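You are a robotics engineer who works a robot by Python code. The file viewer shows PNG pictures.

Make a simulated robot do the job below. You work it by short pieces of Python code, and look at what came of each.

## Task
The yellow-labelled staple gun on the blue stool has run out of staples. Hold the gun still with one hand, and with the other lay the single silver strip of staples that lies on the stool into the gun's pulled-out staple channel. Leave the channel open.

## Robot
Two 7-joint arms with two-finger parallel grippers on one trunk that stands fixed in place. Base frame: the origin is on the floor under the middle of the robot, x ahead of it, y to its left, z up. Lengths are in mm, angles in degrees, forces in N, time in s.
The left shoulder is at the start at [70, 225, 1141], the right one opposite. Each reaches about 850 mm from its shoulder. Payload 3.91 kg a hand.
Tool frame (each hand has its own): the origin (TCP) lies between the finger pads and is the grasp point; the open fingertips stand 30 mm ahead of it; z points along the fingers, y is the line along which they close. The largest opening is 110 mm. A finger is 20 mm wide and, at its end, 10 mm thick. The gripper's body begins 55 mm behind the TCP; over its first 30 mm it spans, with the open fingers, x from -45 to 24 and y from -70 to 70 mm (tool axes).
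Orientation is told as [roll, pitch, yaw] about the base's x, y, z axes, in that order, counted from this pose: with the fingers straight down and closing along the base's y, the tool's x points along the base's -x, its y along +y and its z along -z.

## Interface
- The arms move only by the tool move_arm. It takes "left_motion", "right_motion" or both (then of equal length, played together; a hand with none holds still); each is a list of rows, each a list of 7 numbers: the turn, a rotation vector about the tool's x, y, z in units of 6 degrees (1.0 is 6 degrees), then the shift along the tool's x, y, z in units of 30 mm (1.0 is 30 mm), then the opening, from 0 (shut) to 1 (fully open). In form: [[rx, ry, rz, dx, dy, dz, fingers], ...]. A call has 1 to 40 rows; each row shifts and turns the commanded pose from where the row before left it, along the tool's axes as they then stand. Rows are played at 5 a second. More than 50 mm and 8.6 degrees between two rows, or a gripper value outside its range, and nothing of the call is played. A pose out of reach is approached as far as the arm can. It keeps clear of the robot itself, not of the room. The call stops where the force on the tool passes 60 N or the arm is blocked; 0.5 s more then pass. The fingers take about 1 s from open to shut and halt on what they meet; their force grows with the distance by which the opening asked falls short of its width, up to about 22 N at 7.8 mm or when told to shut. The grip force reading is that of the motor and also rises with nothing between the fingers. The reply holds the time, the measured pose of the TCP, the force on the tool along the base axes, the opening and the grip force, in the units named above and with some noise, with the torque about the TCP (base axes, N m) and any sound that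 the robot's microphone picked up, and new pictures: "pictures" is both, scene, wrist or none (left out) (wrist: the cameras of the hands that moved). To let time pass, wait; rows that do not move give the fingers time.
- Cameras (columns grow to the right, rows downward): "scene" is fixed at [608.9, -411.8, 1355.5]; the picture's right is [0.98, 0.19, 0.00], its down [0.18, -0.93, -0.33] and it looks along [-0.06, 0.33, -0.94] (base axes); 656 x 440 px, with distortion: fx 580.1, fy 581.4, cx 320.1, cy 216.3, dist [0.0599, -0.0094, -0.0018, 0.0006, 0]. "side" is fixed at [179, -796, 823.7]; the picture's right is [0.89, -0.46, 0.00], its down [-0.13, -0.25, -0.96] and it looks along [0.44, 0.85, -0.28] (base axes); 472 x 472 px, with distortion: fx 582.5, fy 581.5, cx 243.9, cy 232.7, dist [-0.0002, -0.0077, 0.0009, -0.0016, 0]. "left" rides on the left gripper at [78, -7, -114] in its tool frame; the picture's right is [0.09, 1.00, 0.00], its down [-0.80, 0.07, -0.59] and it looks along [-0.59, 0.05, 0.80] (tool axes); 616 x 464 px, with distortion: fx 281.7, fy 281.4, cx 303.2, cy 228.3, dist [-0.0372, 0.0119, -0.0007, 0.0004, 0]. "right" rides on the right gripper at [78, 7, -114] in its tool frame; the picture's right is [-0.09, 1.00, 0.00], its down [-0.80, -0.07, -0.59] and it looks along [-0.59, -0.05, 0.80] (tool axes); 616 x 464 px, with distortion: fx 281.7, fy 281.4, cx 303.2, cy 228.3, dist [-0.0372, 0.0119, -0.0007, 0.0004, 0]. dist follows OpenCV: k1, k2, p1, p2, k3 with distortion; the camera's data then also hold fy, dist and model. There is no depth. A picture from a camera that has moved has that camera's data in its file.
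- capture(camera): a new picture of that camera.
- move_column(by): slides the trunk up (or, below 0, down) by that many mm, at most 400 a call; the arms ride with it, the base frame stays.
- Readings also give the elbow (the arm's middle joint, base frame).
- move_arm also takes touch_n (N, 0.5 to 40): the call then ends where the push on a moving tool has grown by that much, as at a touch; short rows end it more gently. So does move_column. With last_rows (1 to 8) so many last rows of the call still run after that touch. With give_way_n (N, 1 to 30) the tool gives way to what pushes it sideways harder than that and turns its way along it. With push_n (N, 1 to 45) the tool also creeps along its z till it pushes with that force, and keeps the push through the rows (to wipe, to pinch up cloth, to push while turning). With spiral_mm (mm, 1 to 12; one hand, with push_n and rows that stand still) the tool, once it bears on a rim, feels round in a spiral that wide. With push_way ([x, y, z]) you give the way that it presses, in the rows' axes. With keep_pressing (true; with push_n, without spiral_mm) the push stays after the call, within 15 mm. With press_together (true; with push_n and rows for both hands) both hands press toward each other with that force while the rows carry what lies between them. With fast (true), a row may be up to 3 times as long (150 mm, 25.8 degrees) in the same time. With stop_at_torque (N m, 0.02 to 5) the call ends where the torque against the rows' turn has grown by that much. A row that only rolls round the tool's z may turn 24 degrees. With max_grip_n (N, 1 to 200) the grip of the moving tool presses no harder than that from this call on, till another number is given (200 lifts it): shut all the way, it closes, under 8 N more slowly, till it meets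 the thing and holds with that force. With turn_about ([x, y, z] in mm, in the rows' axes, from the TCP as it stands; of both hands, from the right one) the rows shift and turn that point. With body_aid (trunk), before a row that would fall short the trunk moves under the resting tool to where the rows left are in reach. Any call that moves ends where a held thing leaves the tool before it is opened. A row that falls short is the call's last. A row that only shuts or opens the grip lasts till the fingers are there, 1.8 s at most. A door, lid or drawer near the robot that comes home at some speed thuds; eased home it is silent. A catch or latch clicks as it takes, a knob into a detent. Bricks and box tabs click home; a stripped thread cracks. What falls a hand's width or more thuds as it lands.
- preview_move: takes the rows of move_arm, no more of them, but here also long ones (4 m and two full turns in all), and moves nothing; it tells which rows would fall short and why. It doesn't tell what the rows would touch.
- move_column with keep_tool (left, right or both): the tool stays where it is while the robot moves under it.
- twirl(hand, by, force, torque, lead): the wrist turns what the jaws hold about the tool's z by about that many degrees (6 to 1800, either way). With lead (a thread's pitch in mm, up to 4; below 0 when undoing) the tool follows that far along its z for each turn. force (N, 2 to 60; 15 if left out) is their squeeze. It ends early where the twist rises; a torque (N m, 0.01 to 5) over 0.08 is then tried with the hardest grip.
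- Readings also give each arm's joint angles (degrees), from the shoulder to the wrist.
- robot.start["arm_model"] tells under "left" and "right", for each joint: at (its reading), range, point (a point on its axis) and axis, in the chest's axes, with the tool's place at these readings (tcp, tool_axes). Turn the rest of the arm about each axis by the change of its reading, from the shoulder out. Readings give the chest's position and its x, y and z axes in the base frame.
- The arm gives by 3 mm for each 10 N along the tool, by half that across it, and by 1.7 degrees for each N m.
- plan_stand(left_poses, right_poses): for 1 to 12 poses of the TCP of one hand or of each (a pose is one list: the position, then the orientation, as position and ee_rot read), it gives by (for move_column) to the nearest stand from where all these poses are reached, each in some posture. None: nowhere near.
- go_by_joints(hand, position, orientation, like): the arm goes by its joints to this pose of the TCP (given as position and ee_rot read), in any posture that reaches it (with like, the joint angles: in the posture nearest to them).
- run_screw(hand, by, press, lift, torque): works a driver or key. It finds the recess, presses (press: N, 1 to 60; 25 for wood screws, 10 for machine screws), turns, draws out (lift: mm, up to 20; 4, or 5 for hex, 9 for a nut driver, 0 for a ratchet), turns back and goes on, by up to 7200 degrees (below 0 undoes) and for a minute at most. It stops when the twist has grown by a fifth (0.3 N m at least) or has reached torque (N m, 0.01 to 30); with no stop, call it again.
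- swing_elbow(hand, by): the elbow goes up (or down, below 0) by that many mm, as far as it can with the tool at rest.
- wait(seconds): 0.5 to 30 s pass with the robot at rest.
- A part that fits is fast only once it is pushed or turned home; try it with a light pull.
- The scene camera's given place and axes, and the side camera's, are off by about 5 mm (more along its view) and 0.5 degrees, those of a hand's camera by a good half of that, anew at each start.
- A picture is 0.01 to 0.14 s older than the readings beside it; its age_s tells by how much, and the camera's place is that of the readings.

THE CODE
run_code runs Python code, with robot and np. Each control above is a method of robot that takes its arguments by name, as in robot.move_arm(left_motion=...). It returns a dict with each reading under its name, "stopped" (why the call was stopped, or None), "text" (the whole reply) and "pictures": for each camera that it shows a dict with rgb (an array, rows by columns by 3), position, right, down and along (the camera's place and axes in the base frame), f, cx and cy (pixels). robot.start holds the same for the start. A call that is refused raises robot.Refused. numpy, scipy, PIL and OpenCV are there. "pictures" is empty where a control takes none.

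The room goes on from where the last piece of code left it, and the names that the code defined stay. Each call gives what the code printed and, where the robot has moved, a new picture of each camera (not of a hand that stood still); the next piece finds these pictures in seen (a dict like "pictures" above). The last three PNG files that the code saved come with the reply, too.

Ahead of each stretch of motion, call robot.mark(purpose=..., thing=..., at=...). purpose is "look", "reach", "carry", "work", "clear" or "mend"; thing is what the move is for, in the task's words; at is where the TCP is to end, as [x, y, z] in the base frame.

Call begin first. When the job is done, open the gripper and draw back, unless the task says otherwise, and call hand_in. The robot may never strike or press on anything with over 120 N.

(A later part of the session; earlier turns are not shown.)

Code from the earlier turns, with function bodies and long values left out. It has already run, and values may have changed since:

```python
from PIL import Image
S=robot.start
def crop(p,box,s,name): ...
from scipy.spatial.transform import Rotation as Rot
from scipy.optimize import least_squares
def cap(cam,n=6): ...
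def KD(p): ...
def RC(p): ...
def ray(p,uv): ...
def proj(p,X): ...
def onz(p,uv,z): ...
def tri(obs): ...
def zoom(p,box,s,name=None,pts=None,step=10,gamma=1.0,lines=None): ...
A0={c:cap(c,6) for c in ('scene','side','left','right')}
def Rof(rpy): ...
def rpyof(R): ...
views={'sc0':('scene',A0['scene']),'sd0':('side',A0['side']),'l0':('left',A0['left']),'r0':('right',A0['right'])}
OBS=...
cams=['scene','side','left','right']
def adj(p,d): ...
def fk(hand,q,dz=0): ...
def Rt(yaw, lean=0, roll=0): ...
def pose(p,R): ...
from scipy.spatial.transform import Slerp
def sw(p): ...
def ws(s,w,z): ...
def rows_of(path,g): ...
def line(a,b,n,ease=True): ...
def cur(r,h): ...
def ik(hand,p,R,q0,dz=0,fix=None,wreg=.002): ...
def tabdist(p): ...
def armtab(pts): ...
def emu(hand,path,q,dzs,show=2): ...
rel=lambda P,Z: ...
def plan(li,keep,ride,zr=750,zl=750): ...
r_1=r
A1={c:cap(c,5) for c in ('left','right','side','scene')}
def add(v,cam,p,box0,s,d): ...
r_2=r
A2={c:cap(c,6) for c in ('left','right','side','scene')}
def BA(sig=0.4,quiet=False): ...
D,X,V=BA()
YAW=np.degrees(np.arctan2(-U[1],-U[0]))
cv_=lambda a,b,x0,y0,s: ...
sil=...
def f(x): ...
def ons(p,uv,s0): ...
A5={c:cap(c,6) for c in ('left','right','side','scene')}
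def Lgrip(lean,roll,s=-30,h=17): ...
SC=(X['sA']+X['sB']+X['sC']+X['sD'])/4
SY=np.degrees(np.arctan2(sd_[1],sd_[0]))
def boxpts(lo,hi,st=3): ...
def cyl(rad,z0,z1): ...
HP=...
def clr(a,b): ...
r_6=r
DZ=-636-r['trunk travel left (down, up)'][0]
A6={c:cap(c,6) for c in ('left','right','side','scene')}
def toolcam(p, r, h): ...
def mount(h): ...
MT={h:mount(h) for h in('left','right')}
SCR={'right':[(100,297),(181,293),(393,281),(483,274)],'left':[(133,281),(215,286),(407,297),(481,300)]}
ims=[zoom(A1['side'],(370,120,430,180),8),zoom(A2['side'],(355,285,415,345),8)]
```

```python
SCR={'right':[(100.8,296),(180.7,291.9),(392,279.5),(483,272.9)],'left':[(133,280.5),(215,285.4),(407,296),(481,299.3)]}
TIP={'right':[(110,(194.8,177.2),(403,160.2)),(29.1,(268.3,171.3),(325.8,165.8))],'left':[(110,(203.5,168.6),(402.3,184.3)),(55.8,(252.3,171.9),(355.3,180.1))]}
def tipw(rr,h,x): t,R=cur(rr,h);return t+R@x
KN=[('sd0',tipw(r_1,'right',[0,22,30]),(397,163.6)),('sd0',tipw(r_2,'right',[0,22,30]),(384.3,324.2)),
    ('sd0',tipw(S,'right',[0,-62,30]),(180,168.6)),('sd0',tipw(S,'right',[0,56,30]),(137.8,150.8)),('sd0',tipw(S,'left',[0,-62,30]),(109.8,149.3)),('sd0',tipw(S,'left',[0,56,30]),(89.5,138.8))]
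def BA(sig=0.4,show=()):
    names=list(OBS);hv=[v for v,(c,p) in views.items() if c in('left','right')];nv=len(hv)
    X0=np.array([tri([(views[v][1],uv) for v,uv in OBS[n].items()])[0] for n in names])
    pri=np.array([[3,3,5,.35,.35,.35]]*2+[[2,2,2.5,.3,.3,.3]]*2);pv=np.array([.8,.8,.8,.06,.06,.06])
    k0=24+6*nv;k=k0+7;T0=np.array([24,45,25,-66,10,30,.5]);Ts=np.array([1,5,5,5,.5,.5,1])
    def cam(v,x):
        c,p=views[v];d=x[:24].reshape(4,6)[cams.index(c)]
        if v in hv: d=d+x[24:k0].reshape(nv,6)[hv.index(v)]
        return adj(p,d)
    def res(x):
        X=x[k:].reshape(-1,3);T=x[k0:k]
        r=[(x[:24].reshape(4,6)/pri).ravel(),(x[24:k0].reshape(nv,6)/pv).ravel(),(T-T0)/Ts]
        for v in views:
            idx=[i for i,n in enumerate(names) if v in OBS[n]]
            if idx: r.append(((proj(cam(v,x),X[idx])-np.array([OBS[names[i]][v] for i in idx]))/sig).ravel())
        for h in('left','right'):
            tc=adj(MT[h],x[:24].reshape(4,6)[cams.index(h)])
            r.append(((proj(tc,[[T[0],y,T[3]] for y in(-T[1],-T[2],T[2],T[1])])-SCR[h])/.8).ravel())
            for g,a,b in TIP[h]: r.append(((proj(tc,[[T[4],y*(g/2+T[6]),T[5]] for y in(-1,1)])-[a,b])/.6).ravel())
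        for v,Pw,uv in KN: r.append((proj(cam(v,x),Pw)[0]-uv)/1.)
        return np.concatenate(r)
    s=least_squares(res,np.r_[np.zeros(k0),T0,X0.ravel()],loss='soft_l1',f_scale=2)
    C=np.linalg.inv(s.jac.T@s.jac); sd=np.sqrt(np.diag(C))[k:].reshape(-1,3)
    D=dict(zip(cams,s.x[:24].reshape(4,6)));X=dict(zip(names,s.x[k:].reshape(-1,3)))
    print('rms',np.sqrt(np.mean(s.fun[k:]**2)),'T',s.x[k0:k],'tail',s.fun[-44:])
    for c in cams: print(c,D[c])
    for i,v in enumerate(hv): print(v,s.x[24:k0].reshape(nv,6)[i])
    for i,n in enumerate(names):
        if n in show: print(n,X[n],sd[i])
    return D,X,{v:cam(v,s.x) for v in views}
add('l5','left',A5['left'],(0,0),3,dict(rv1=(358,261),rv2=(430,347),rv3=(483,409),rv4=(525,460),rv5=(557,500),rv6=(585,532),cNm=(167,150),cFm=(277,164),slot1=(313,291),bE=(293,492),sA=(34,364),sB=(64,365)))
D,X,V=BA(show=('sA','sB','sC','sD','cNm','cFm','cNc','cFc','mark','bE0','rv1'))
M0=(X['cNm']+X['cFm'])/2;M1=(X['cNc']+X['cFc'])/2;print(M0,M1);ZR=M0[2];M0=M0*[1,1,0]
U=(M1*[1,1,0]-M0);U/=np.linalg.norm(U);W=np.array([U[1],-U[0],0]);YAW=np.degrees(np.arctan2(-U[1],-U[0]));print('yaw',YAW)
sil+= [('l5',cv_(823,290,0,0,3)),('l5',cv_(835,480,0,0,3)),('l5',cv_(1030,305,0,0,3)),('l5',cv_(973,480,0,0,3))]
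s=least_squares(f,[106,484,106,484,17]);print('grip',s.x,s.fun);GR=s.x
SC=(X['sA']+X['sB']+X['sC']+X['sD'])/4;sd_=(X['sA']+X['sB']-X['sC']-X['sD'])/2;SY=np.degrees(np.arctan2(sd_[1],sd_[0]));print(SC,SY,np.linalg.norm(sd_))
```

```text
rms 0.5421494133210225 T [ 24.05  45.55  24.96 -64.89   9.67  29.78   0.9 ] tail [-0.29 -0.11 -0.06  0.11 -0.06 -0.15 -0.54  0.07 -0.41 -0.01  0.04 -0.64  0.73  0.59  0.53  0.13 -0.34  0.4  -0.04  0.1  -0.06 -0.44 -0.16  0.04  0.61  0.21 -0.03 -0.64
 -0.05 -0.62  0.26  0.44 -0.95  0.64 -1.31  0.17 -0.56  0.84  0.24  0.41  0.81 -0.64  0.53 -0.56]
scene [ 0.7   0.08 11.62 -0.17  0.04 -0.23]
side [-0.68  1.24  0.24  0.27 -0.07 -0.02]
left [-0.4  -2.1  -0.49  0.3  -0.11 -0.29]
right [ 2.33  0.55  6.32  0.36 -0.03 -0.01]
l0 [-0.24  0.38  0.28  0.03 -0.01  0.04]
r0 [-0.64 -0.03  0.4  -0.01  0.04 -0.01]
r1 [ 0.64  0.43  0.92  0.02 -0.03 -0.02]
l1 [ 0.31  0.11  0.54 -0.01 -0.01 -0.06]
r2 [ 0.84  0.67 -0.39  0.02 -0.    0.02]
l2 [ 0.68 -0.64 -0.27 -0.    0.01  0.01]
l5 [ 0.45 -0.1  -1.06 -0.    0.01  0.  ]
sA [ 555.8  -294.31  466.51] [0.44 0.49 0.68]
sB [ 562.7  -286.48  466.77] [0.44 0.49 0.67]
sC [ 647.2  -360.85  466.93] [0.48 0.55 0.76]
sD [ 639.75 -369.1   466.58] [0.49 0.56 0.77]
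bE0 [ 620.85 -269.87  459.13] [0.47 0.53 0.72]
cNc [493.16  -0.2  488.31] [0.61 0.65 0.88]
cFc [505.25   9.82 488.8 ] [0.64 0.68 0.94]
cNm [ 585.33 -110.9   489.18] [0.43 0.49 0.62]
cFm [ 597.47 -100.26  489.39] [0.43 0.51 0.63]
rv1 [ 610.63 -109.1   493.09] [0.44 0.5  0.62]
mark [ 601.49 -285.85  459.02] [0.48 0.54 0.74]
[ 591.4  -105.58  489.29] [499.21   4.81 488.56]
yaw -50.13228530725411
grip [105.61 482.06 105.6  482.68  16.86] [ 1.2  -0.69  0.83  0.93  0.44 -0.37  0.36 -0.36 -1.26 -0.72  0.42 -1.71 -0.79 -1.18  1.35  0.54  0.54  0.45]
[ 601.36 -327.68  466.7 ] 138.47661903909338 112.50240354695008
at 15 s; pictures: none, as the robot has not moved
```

```python
def Lgrip(lean,roll,s=-30,h=17):
    R=Rt(YAW,lean,-roll); a=np.radians(roll)
    return ws(s,105.6+h*np.sin(a),482.4+h*np.cos(a)),R
LG=Lgrip(39,19,-45,19.5)
Lc=(np.array([691.6,-55.1,548.3]),cur(r_6,'left')[1]);Rc=(np.array([599.3,-327.9,572.8]),cur(r_6,'right')[1])
su=sd_*[1,1,0];su/=np.linalg.norm(su)
RG=(np.r_[(SC+6*su)[:2],503.],Rt(SY))
lr=rows_of(line(Lc,LG,8),.47);rr=rows_of(line(Rc,RG,8),.26)
t=robot.preview_move(left_motion=lr,right_motion=rr)['text'];print(t)
if t.startswith('every'):
    robot.mark(purpose='reach',thing='staple gun',at=[float(x) for x in LG[0]])
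    r=robot.move_arm(left_motion=lr,right_motion=rr);print(LG[0],rpyof(LG[1]),RG[0],r['text']);r_7=r
    A7={c:cap(c,6) for c in ('left','right','side','scene')}
    zoom(A7['side'],(320,310,450,400),9,'a.png')
    zoom(A7['right'],(220,40,380,280),5,'b.png',step=20,pts=proj(adj(A7['right'],D['right']),[X[n] for n in('sA','sB','sC','sD')]))
    zoom(A7['left'],(150,40,470,290),4,'c.png',step=20,gamma=.6)
```

```text
every row is in reach
[706.17 -68.36 500.84] [-23.9  -36.52 -35.36] [ 596.87 -323.71  503.  ] t: 17.4
left_position: [705.8, -69.0, 499.8]
left_ee_rot: [-23.5, -36.8, -35.6]
left_ft_force: [0.7, -0.2, 0.6]
left_ft_torque: [-0.01, 0.02, 0.0]
left_finger_gap: 52.0
left_grasp_force: 0.1
left_joint angles: [61.0, -14.5, 13.6, 24.9, -44.5, -60.0, 3.0]
left_elbow: [334.0, 154.7, 672.6]
right_position: [598.4, -325.3, 502.8]
right_ee_rot: [0.1, 0.0, 138.3]
right_ft_force: [-0.5, -0.1, 0.8]
right_ft_torque: [0.01, 0.03, 0.0]
right_finger_gap: 29.1
right_grasp_force: 0.0
right_joint angles: [102.4, 35.8, -121.4, 63.5, -72.4, 19.4, -20.5]
right_elbow: [318.8, -386.1, 842.8]
left joints allow a turn about the tool's z of: [180.0, -30.0]
right joints allow a turn about the tool's z of: [200.0, -160.0]
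trunk travel left (down, up): [-291.0, 649.0]
chest position: [4.5, -1.0, 796.7]
chest axes: [[1.0, 0.0, -0.0054], [0.0, 1.0, 0.0014], [0.0054, -0.0014, 1.0]]
at 17 s; pictures: scene, right, left, side, a.png, b.png, c.png
```

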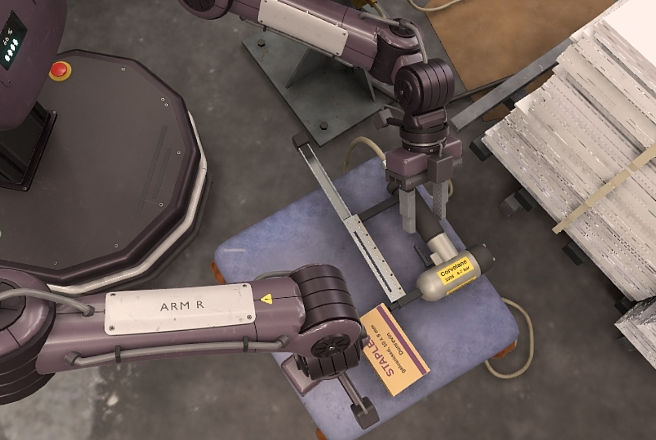

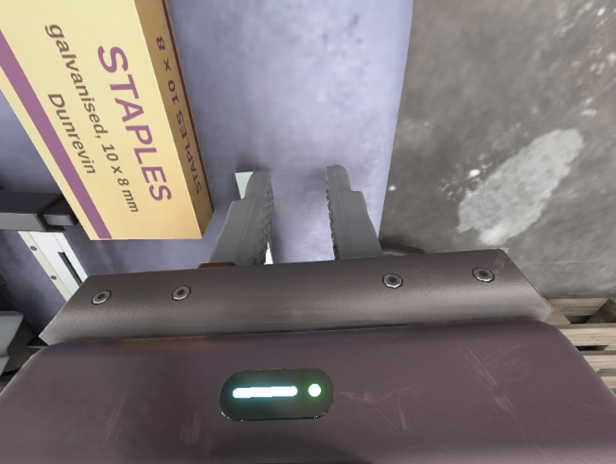

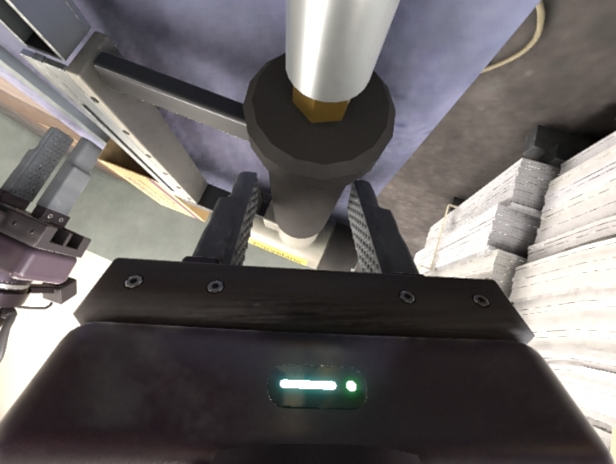

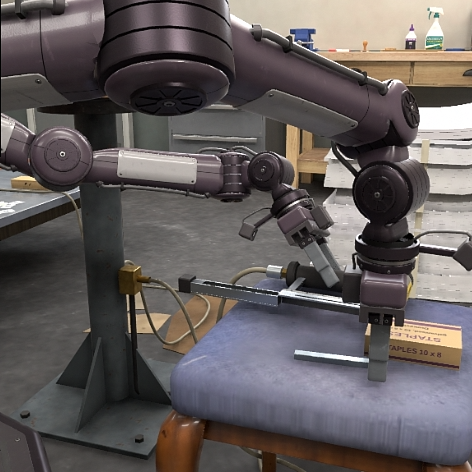

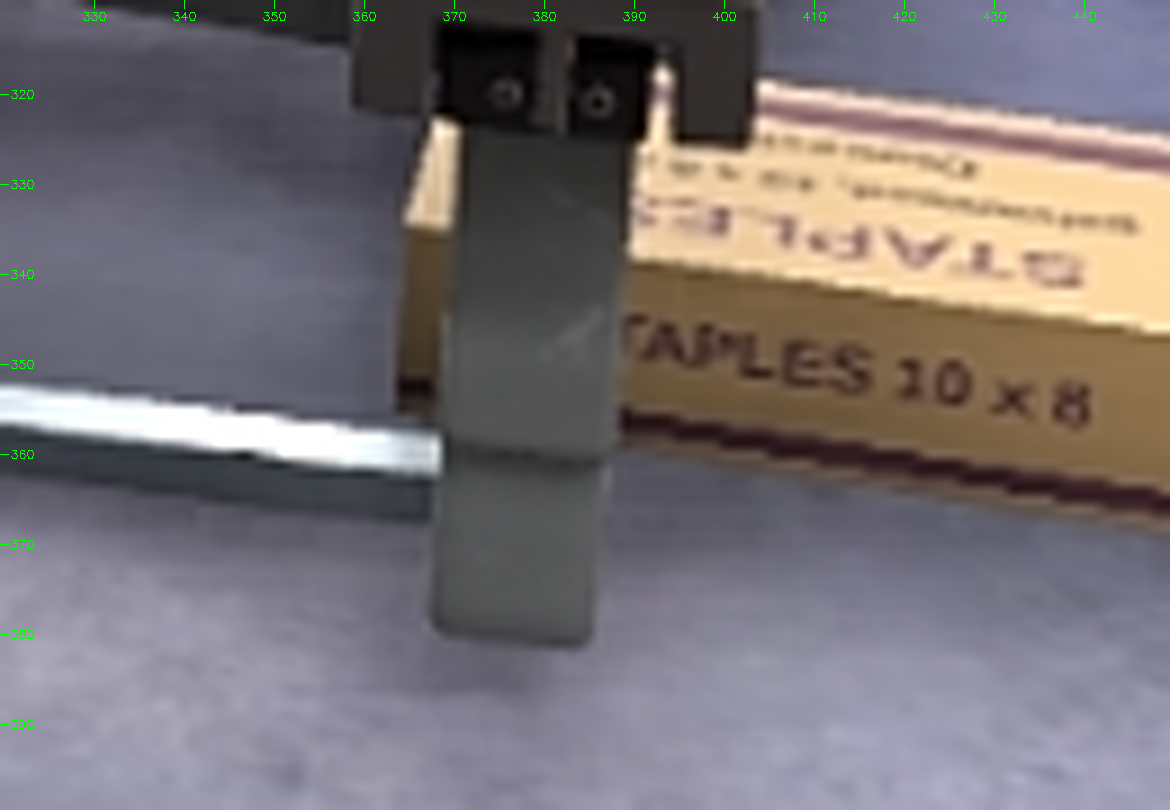

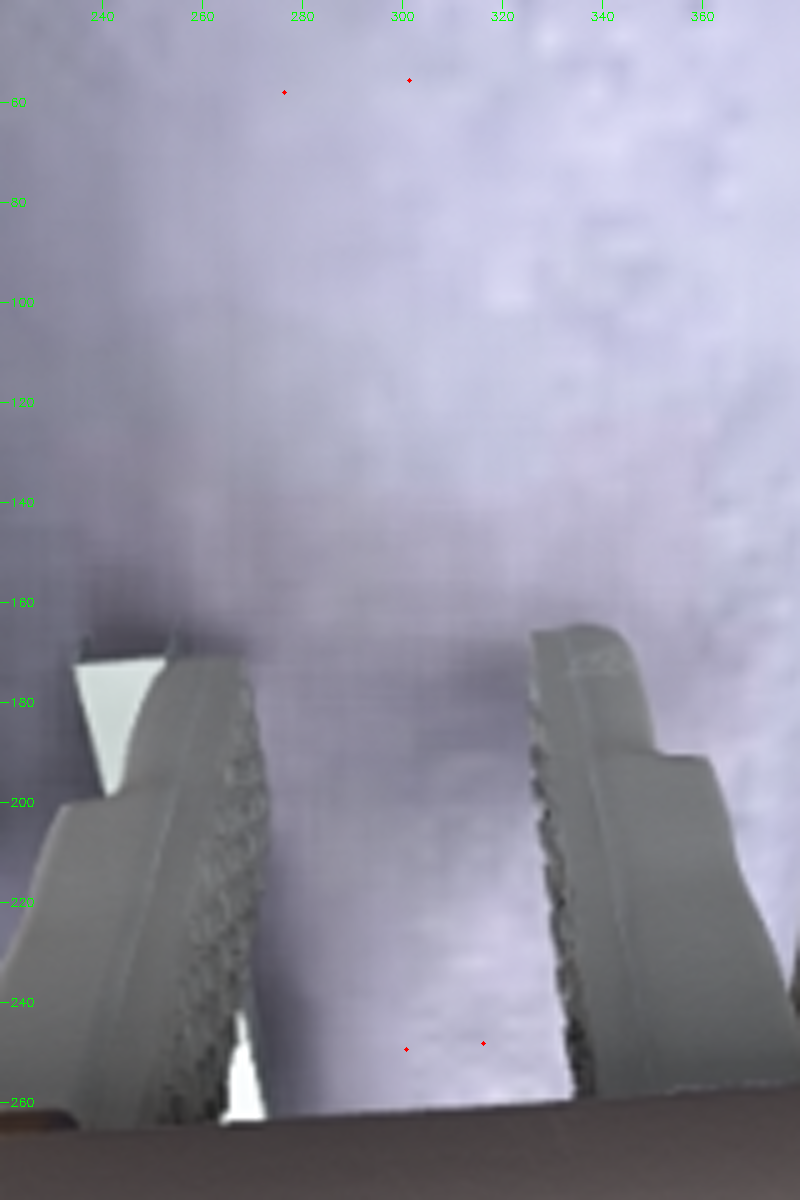

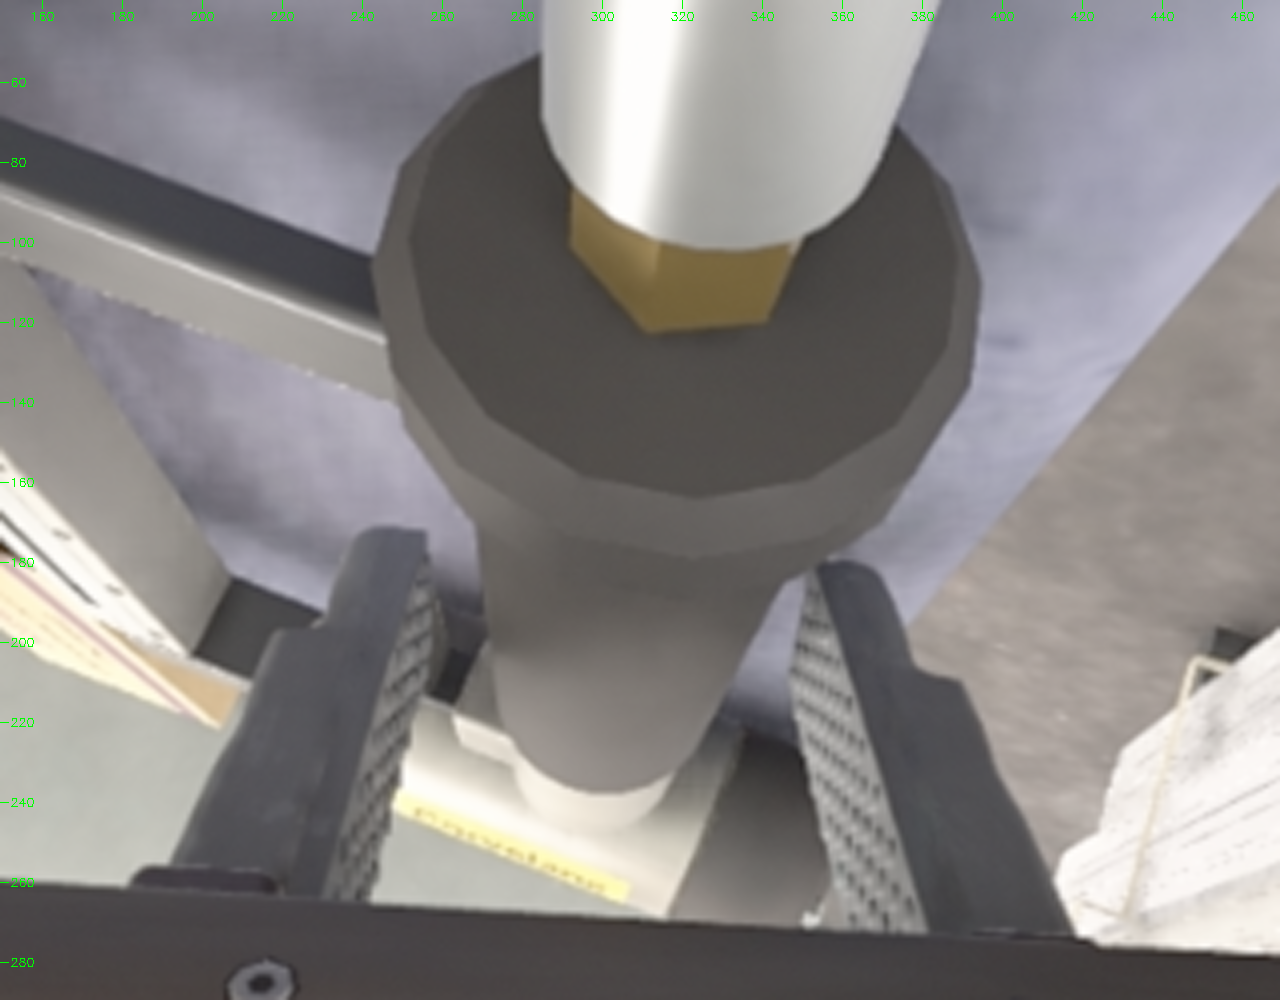

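```python
B7={c:cap(c,6) for c in ('left','right','side','scene')}
print([np.abs(B7[c]['rgb']-A7[c]['rgb']).mean(2).max().round(1) for c in B7])
zoom(B7['side'],(280,330,400,392),10,'a.png')
zoom(B7['right'],(220,150,300,275),9,'b.png')
zoom(B7['scene'],(230,250,400,440),5,'c.png',step=20)
```

```text
[np.float64(10.1), np.float64(9.7), np.float64(1.9), np.float64(1.9)]
at 17 s; pictures: a.png, b.png, c.png
```

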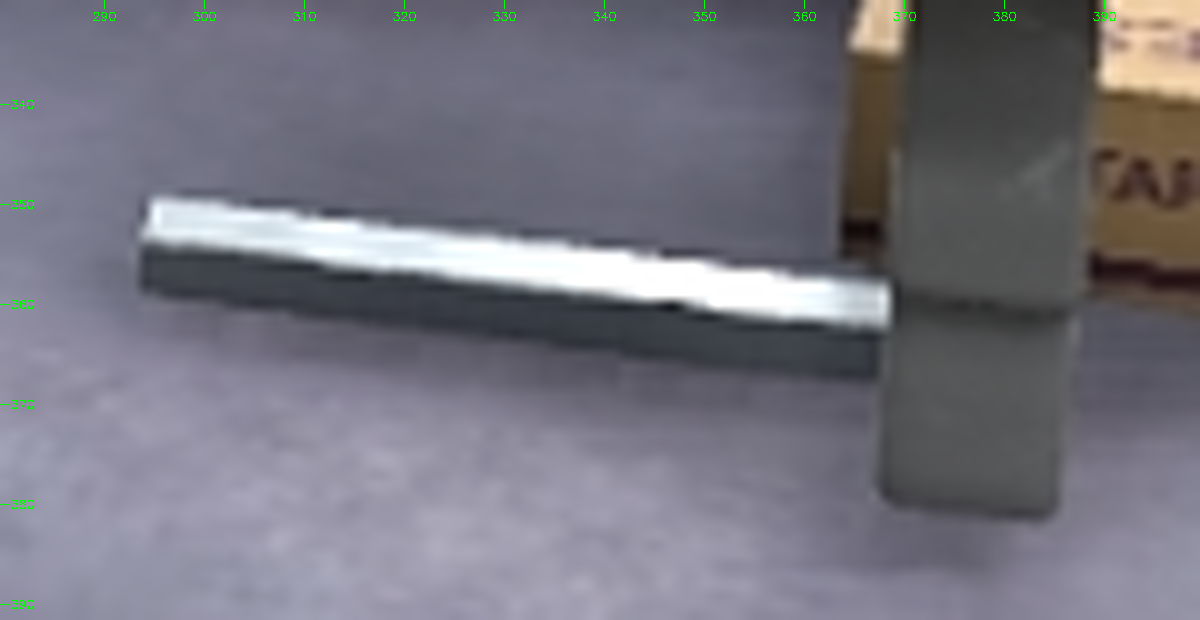

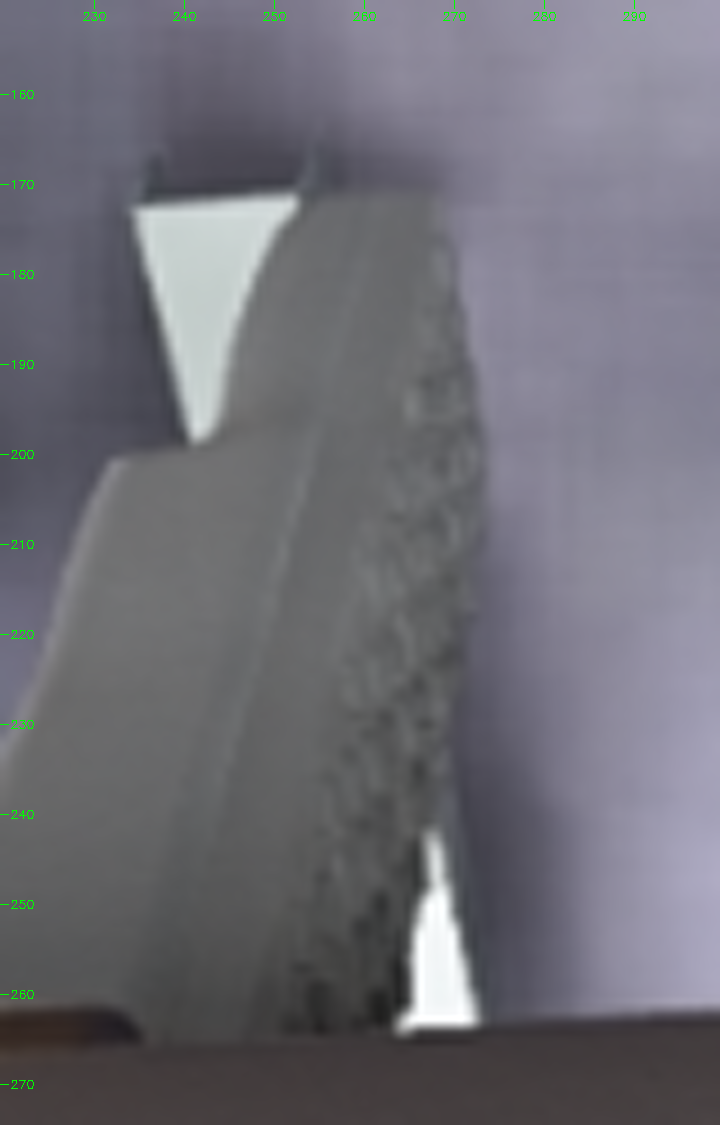

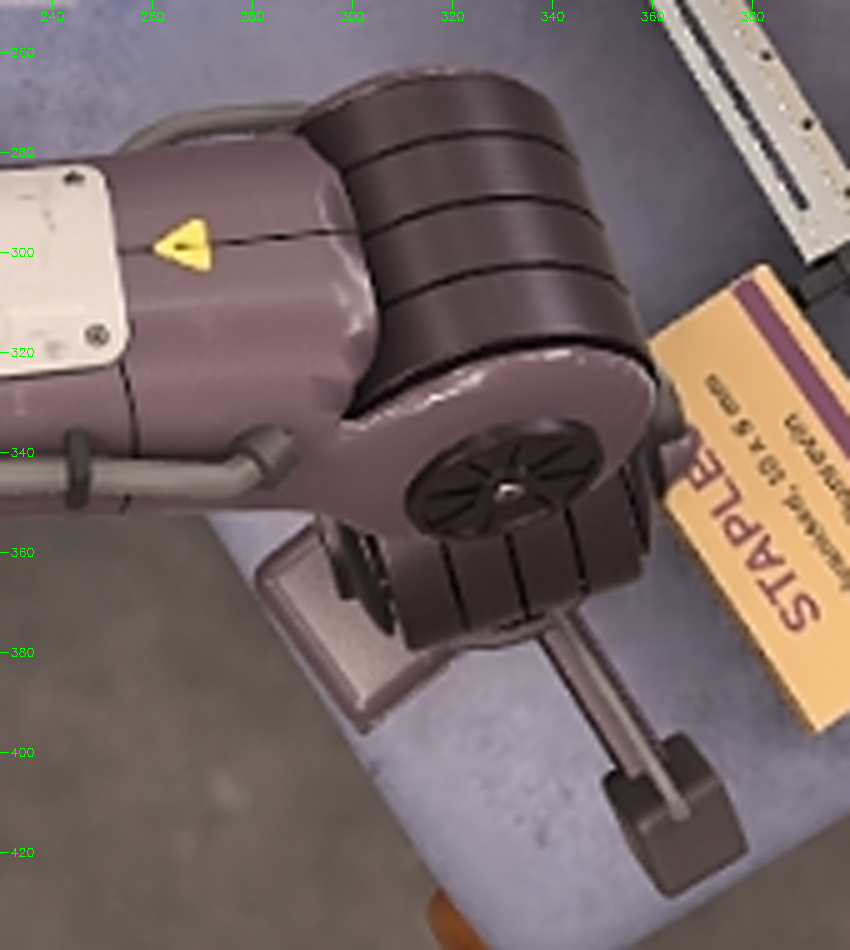

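```python
def refit(p,h,d,pr=(1,1,1,.08,.08,.08)):
    ns=list(d);uv=np.array([d[n] for n in ns]);Pw=np.array([X[n] for n in ns])
    s=least_squares(lambda x:np.r_[((proj(adj(p,D[h]+x),Pw)-uv)/.6).ravel(),x/np.array(pr)],np.zeros(6));print('refit',s.x,s.fun[:-6]*.6)
    return adj(p,D[h]+s.x)
cr=adj(B7['right'],D['right'])
zoom(B7['right'],(0,170,240,300),5,'a.png',step=20,pts=proj(cr,[X[n] for n in('bE','bF','bE0','slot2','rv6','rv5')]))
zt=466.7
pc=onz(cr,cv_(131,208,220,150,9),zt);pd_=onz(cr,cv_(300,196,220,150,9),zt);pe=onz(cr,cv_(481,1022,220,150,9),zt);pf=onz(cr,cv_(191,440,220,150,9),zt)
pa=onz(V['sd0'],cv_(140,242,280,330,10),zt);pb=onz(V['sd0'],cv_(151,198,280,330,10),zt)
print('C',pc,'D',pd_,'on AD',pe,'on BC',pf,'A',pa,'B',pb)
for a_,b_ in((pd_,pe),(pc,pf),(pd_,pa),(pc,pb)): d=b_-a_;print(np.degrees(np.arctan2(d[1],d[0])),np.linalg.norm(d))
print('old by side',onz(V['sd0'],OBS['sA']['sd0'],zt),X['sA'])
def tcp_from(p,h):
    R=RC(p).T@RC(MT[h]);return p['position']-R@MT[h]['position'],R
print(tcp_from(B7['right'],'right')[0],tcp_from(A7['right'],'right')[0],tcp_from(seen['right'],'right')[0],r_7['right_position'])
print(tcp_from(B7['left'],'left')[0],tcp_from(seen['left'],'left')[0],r_7['left_position'])
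print(proj(V['sd0'],tipw(r_7,'right',[0,22,30])),cv_(512,645,320,310,9))
# grip centring in the left tool frame
tc=adj(MT['left'],D['left']);Rl=cur(r_7,'left')[1];ax=Rl.T@U;nz=np.cross(ax,[0,1,0]);nz*=np.sign(nz[2])
def g(x):
    a=np.array([0,x[0],0])+x[1]*nz;o=[]
    for ab in((475,530),(500,715),(780,590),(715,700)):
        c,d=ray(tc,cv_(*ab,150,40,4));n=np.cross(ax,d);o.append(abs((c-a)@n)/np.linalg.norm(n)-17)
    return o
s=least_squares(g,[0,19]);print('grip y,depth',s.x,s.fun)
```

```text
C [ 628.47 -302.24  466.7 ] D [ 621.31 -310.07  466.7 ] on AD [ 568.23 -263.65  466.7 ] on BC [ 615.89 -291.2   466.7 ] A [ 535.6  -237.76  466.7 ] B [ 543.   -228.51  466.7 ]
138.82743489188752 70.50890121862537
138.69392380283566 16.734981967733887
139.84678509295614 112.13760101448023
139.2131192961083 112.87678163006326
old by side [ 555.15 -295.25  466.7 ] [ 555.8  -294.31  466.51]
[ 598.81 -323.35  501.27] [ 598.81 -323.35  501.27] [ 598.81 -323.35  501.27] [598.4, -325.3, 502.8]
[705.28 -70.12 501.92] [705.28 -70.12 501.92] [705.8, -69.0, 499.8]
[[377.83 378.8 ]] (376.44444444444446, 381.22222222222223)
grip y,depth [-0.21 17.06] [ 0.27 -0.28  0.25 -0.26]
at 17 s; pictures: a.png
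```

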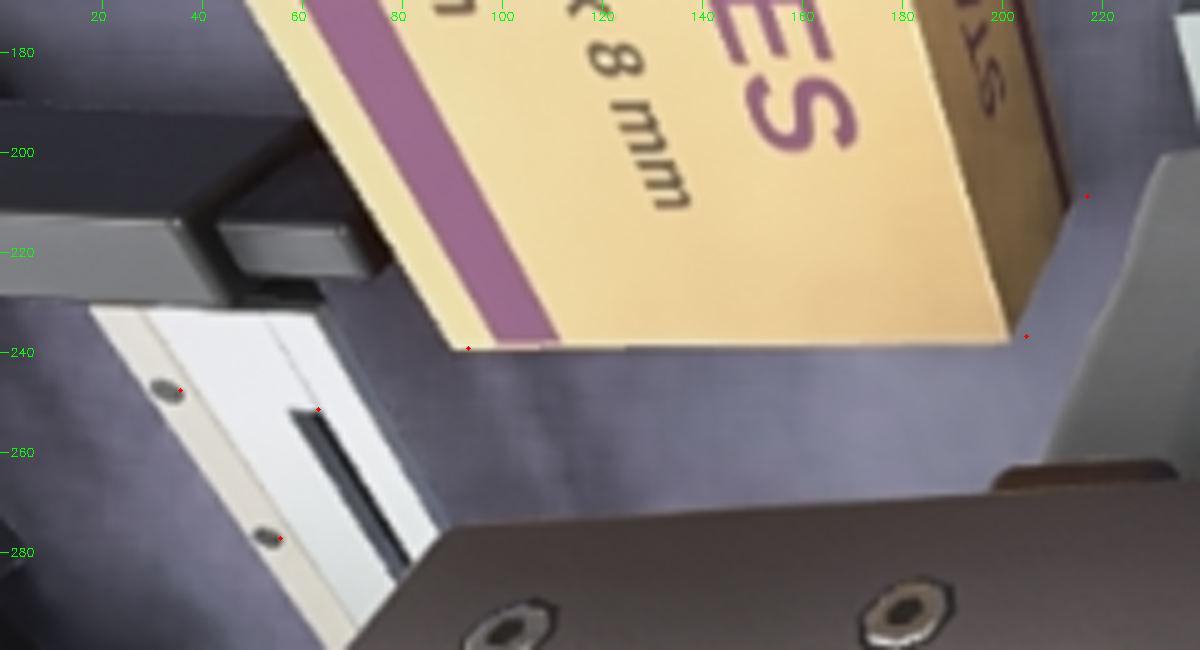

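```python
cr=refit(B7['right'],'right',{n:cv_(a,b,0,170,5) for n,(a,b) in dict(bE=(1010,342),bF=(452,351),bE0=(1073,200),rv6=(167,391),rv5=(268,538),slot2=(304,410)).items()},pr=(1.5,1.5,1.5,.08,.08,.08))
tR,RR=tcp_from(adj(cr,-D['right']),'right');print('tcp by picture',tR,rpyof(RR))
pc=onz(cr,cv_(131,208,220,150,9),zt);pd_=onz(cr,cv_(300,196,220,150,9),zt);pe=onz(cr,cv_(481,1022,220,150,9),zt)
su=(pe-pd_)/np.linalg.norm(pe-pd_);SY=np.degrees(np.arctan2(su[1],su[0]));SC=(pc+pd_)/2+56.3*su;print(SC,SY)
Rc=(np.r_[tR[:2],(tR[2]+502.3)/2],cur(r_7,'right')[1])
RG=(np.r_[(SC+6*su)[:2],492.7],Rt(SY))
hz=RG[0]-Rc[0];hz[2]=0
prof=[(0,0),(.12,1.5),(.35,3),(.62,3),(.85,1.5),(.97,-2),(1,None),(1,None)]
path=[(Rc[0]+hz*a+[0,0,b],Slerp([0,1],Rot.from_matrix([Rc[1],RG[1]]))(a).as_matrix()) for a,b in prof[:6]]+[(RG[0]+[0,0,3],RG[1]),RG]
rr=rows_of(path,.26);lr=[[0,0,0,0,0,0,float(g_)] for g_ in (.42,.37,.33,.29,.24,.15,0)]
t=robot.preview_move(left_motion=lr,right_motion=rr)['text'];print(t,Rc[0],RG[0])
if t.startswith('every') and abs(tR[2]-502)<2.5:
    robot.mark(purpose='reach',thing='strip of staples',at=[float(x) for x in RG[0]])
    r=robot.move_arm(left_motion=lr,right_motion=rr);print(r['text']);r_8=r
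    A8={c:cap(c,6) for c in ('left','right','side','scene')}
    zoom(A8['side'],(280,315,400,385),10,'a.png')
    zoom(A8['right'],(200,40,380,280),5,'b.png',step=20)
```

```text
refit [ 1.86 -0.38 -0.31 -0.   -0.01  0.04] [ 0.03 -0.56  0.32 -0.05  0.02 -0.3  -0.06  0.17 -0.12  0.44 -0.04  0.28]
tcp by picture [ 597.81 -325.01  501.26] [ -0.01   0.1  138.58]
[ 581.46 -270.72  466.7 ] 138.86312650294138
every row is in reach [ 597.81 -325.01  501.78] [ 576.94 -266.78  492.7 ]
t: 19.1
left_position: [706.2, -69.4, 500.2]
left_ee_rot: [-23.7, -36.7, -35.4]
left_ft_force: [0.8, -0.3, 1.3]
left_ft_torque: [0.14, 0.02, 0.08]
left_finger_gap: 35.3
left_grasp_force: 21.9
left_joint angles: [61.2, -14.6, 13.6, 24.8, -44.2, -60.0, 3.0]
left_elbow: [332.8, 155.2, 674.4]
right_position: [576.2, -265.6, 492.7]
right_ee_rot: [0.1, 0.1, 139.0]
right_ft_force: [-0.1, 0.4, -0.3]
right_ft_torque: [0.02, 0.0, -0.02]
right_finger_gap: 29.1
right_grasp_force: 0.0
right_joint angles: [101.3, 35.6, -117.3, 73.5, -72.5, 14.4, -10.9]
right_elbow: [322.5, -386.8, 839.0]
left joints allow a turn about the tool's z of: [180.0, -30.0]
right joints allow a turn about the tool's z of: [190.0, -170.0]
trunk travel left (down, up): [-291.0, 649.0]
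chest position: [4.4, -0.9, 796.8]
chest axes: [[1.0, 0.0, -0.0053], [0.0, 1.0, 0.0013], [0.0053, -0.0013, 1.0]]
at 19 s; pictures: scene, right, left, side, a.png, b.png
```

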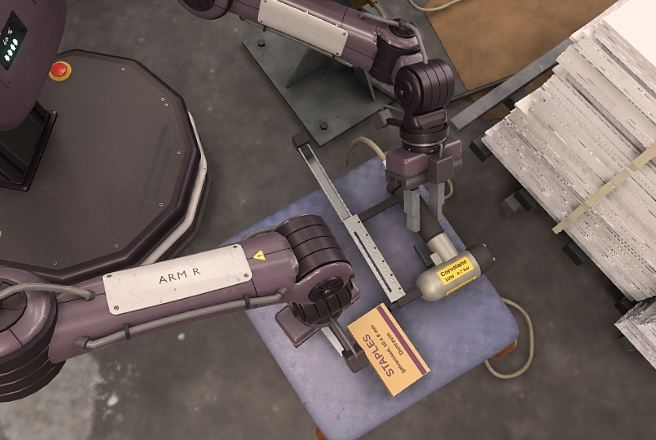

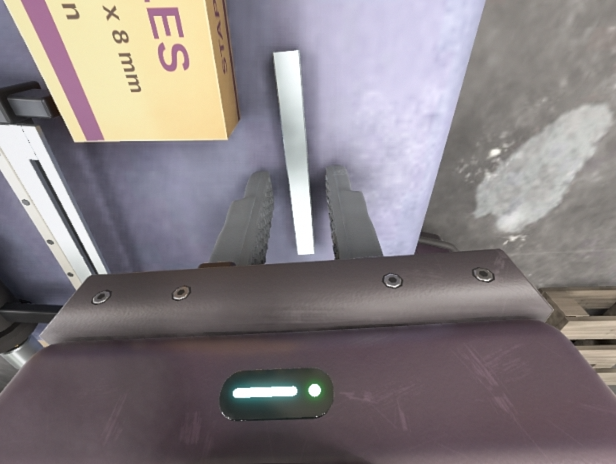

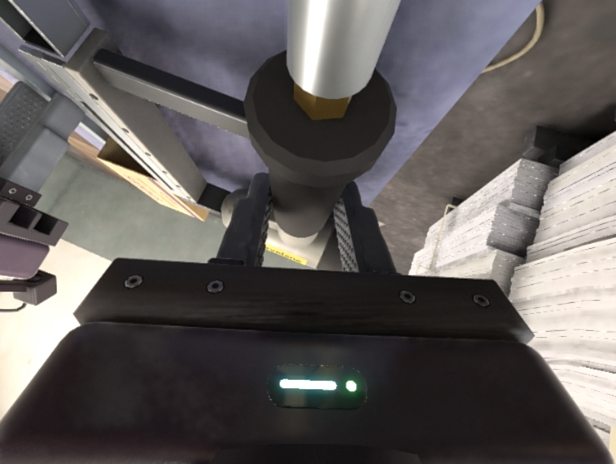

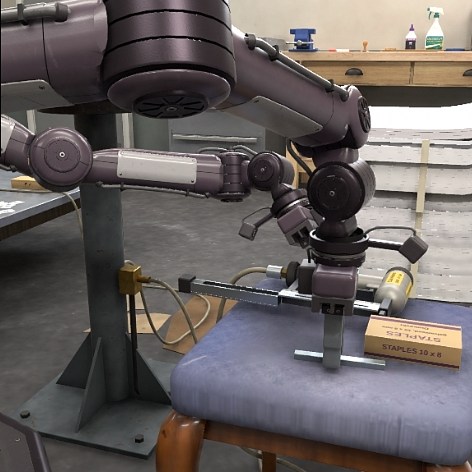

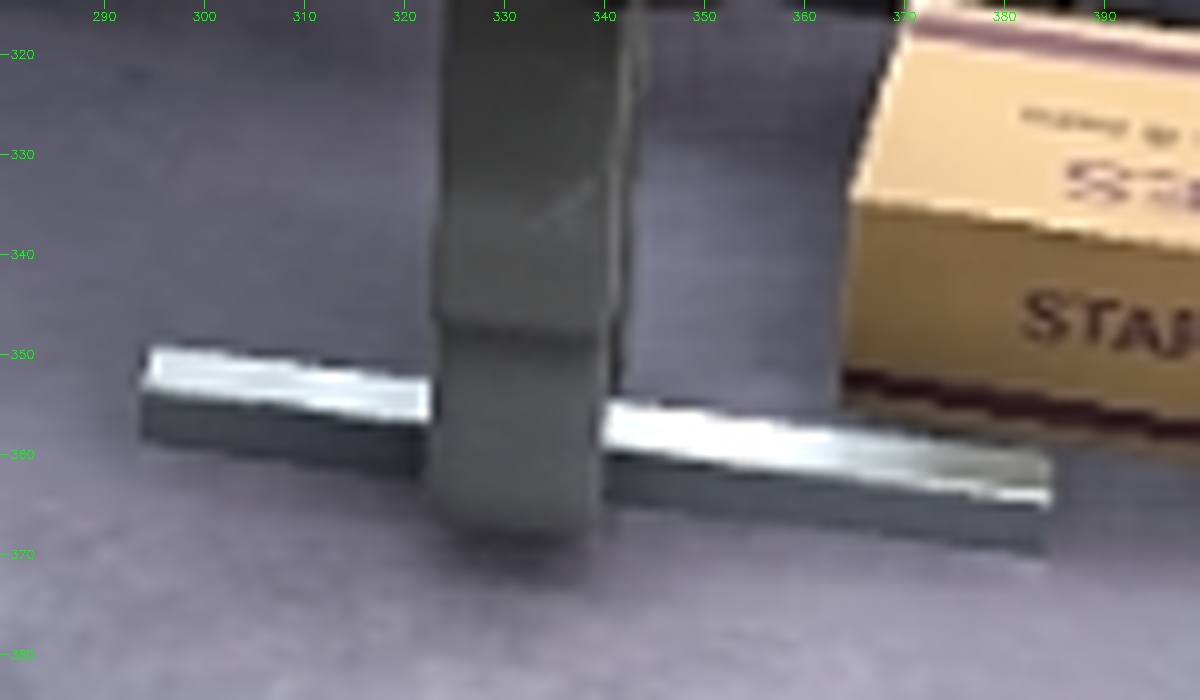

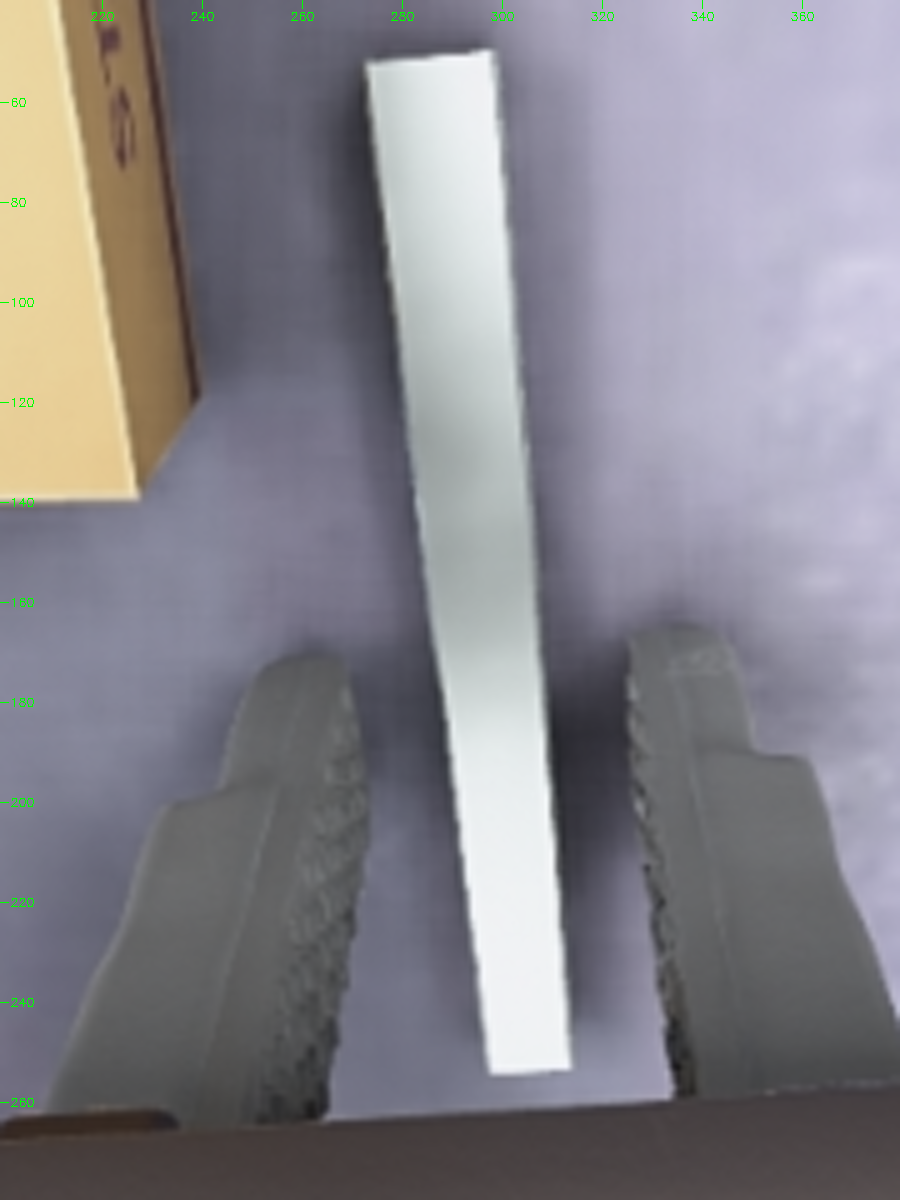

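```python
tcR=adj(MT['right'],D['right'])
def stripfit(uvs,L=112.6,Wd=10.6):
    Pm=np.array([[L/2,-Wd/2,0],[L/2,Wd/2,0],[-L/2,Wd/2,0],[-L/2,-Wd/2,0]])
    def g(x): return (proj(tcR,Rot.from_euler('z',x[3],degrees=True).apply(Pm)+x[:3])-uvs).ravel()
    s=least_squares(g,[6,0,26,0]);return s.x,s.fun
uv8=np.array([cv_(a,b,200,40,5) for a,b in((365,61),(495,49),(572,1069),(490,1075))])
print(stripfit(uv8),uv8)
cr=refit(A8['right'],'right',{n:cv_(a,b,200,40,5) for n,(a,b) in dict(bE=(139,499),bE0=(203,397)).items()})
print(tcp_from(adj(cr,-D['right']),'right')[0],tcp_from(A8['right'],'right')[0])
print(proj(V['sd0'],RG[0]+RG[1]@[0,22,30]),cv_(510,537,280,315,10))
print(proj(V['sd0'],np.r_[(RG[0]+RG[1]@[0,5.3,30])[:2],466.7]),cv_(517,434,280,315,10))
```

```text
(array([ 7.79,  0.36, 26.16,  0.6 ]), array([ 0.19,  0.01, -0.19, -0.03, -0.01,  0.13,  0.02, -0.09])) [[272.6  51.8]
 [298.6  49.4]
 [314.  253.4]
 [297.6 254.6]]
refit [-0.16  0.43  0.25  0.01  0.01  0.01] [ 0.32 -0.08 -0.41  0.17]
[ 576.39 -265.63  494.07] [ 576.59 -266.1   494.03]
[[332.15 367.95]] (330.55, 368.25)
[[333.63 358.44]] (331.25, 357.95)
at 19 s; pictures: none, as the robot has not moved
```

```python
r=robot.move_arm(right_motion=[[0,0,.08,0,.3/30,.6/30,0],[0,0,0,0,0,0,0]],max_grip_n=8);print(r['text']);r_9=r
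A9={c:cap(c,4) for c in ('right','side','scene')}
zoom(A9['side'],(280,315,400,385),10,'a.png')
zoom(A9['right'],(200,40,380,280),5,'b.png',step=20)
zoom(A9['scene'],(280,120,380,235),8,'c.png',pts=proj(V['sc0'],[X[n] for n in('cNc','cFc','cNm','cFm','rv1','kON','kOF','kIF','kIN','mF')]))
```

```text
t: 20.6
left_position: [706.2, -69.4, 500.2]
left_ee_rot: [-23.7, -36.8, -35.3]
left_ft_force: [1.1, 0.6, 1.5]
left_ft_torque: [0.23, -0.14, 0.28]
left_finger_gap: 35.3
left_grasp_force: 21.7
left_joint angles: [61.0, -14.6, 13.6, 24.9, -44.2, -59.9, 3.1]
left_elbow: [334.7, 155.1, 673.0]
right_position: [576.1, -265.5, 492.9]
right_ee_rot: [0.0, -0.4, 138.3]
right_ft_force: [-0.6, 0.6, -0.1]
right_ft_torque: [-0.01, 0.04, -0.02]
right_finger_gap: 13.7
right_grasp_force: 0.1
right_joint angles: [101.1, 35.6, -117.2, 73.1, -72.5, 14.7, -10.7]
right_elbow: [320.9, -384.6, 837.7]
right joints allow a turn about the tool's z of: [190.0, -170.0]
trunk travel left (down, up): [-291.0, 649.0]
chest position: [4.3, -0.9, 796.7]
chest axes: [[1.0, 0.0, -0.0052], [0.0, 1.0, 0.0013], [0.0052, -0.0013, 1.0]]
at 21 s; pictures: scene, right, side, a.png, b.png, c.png
```

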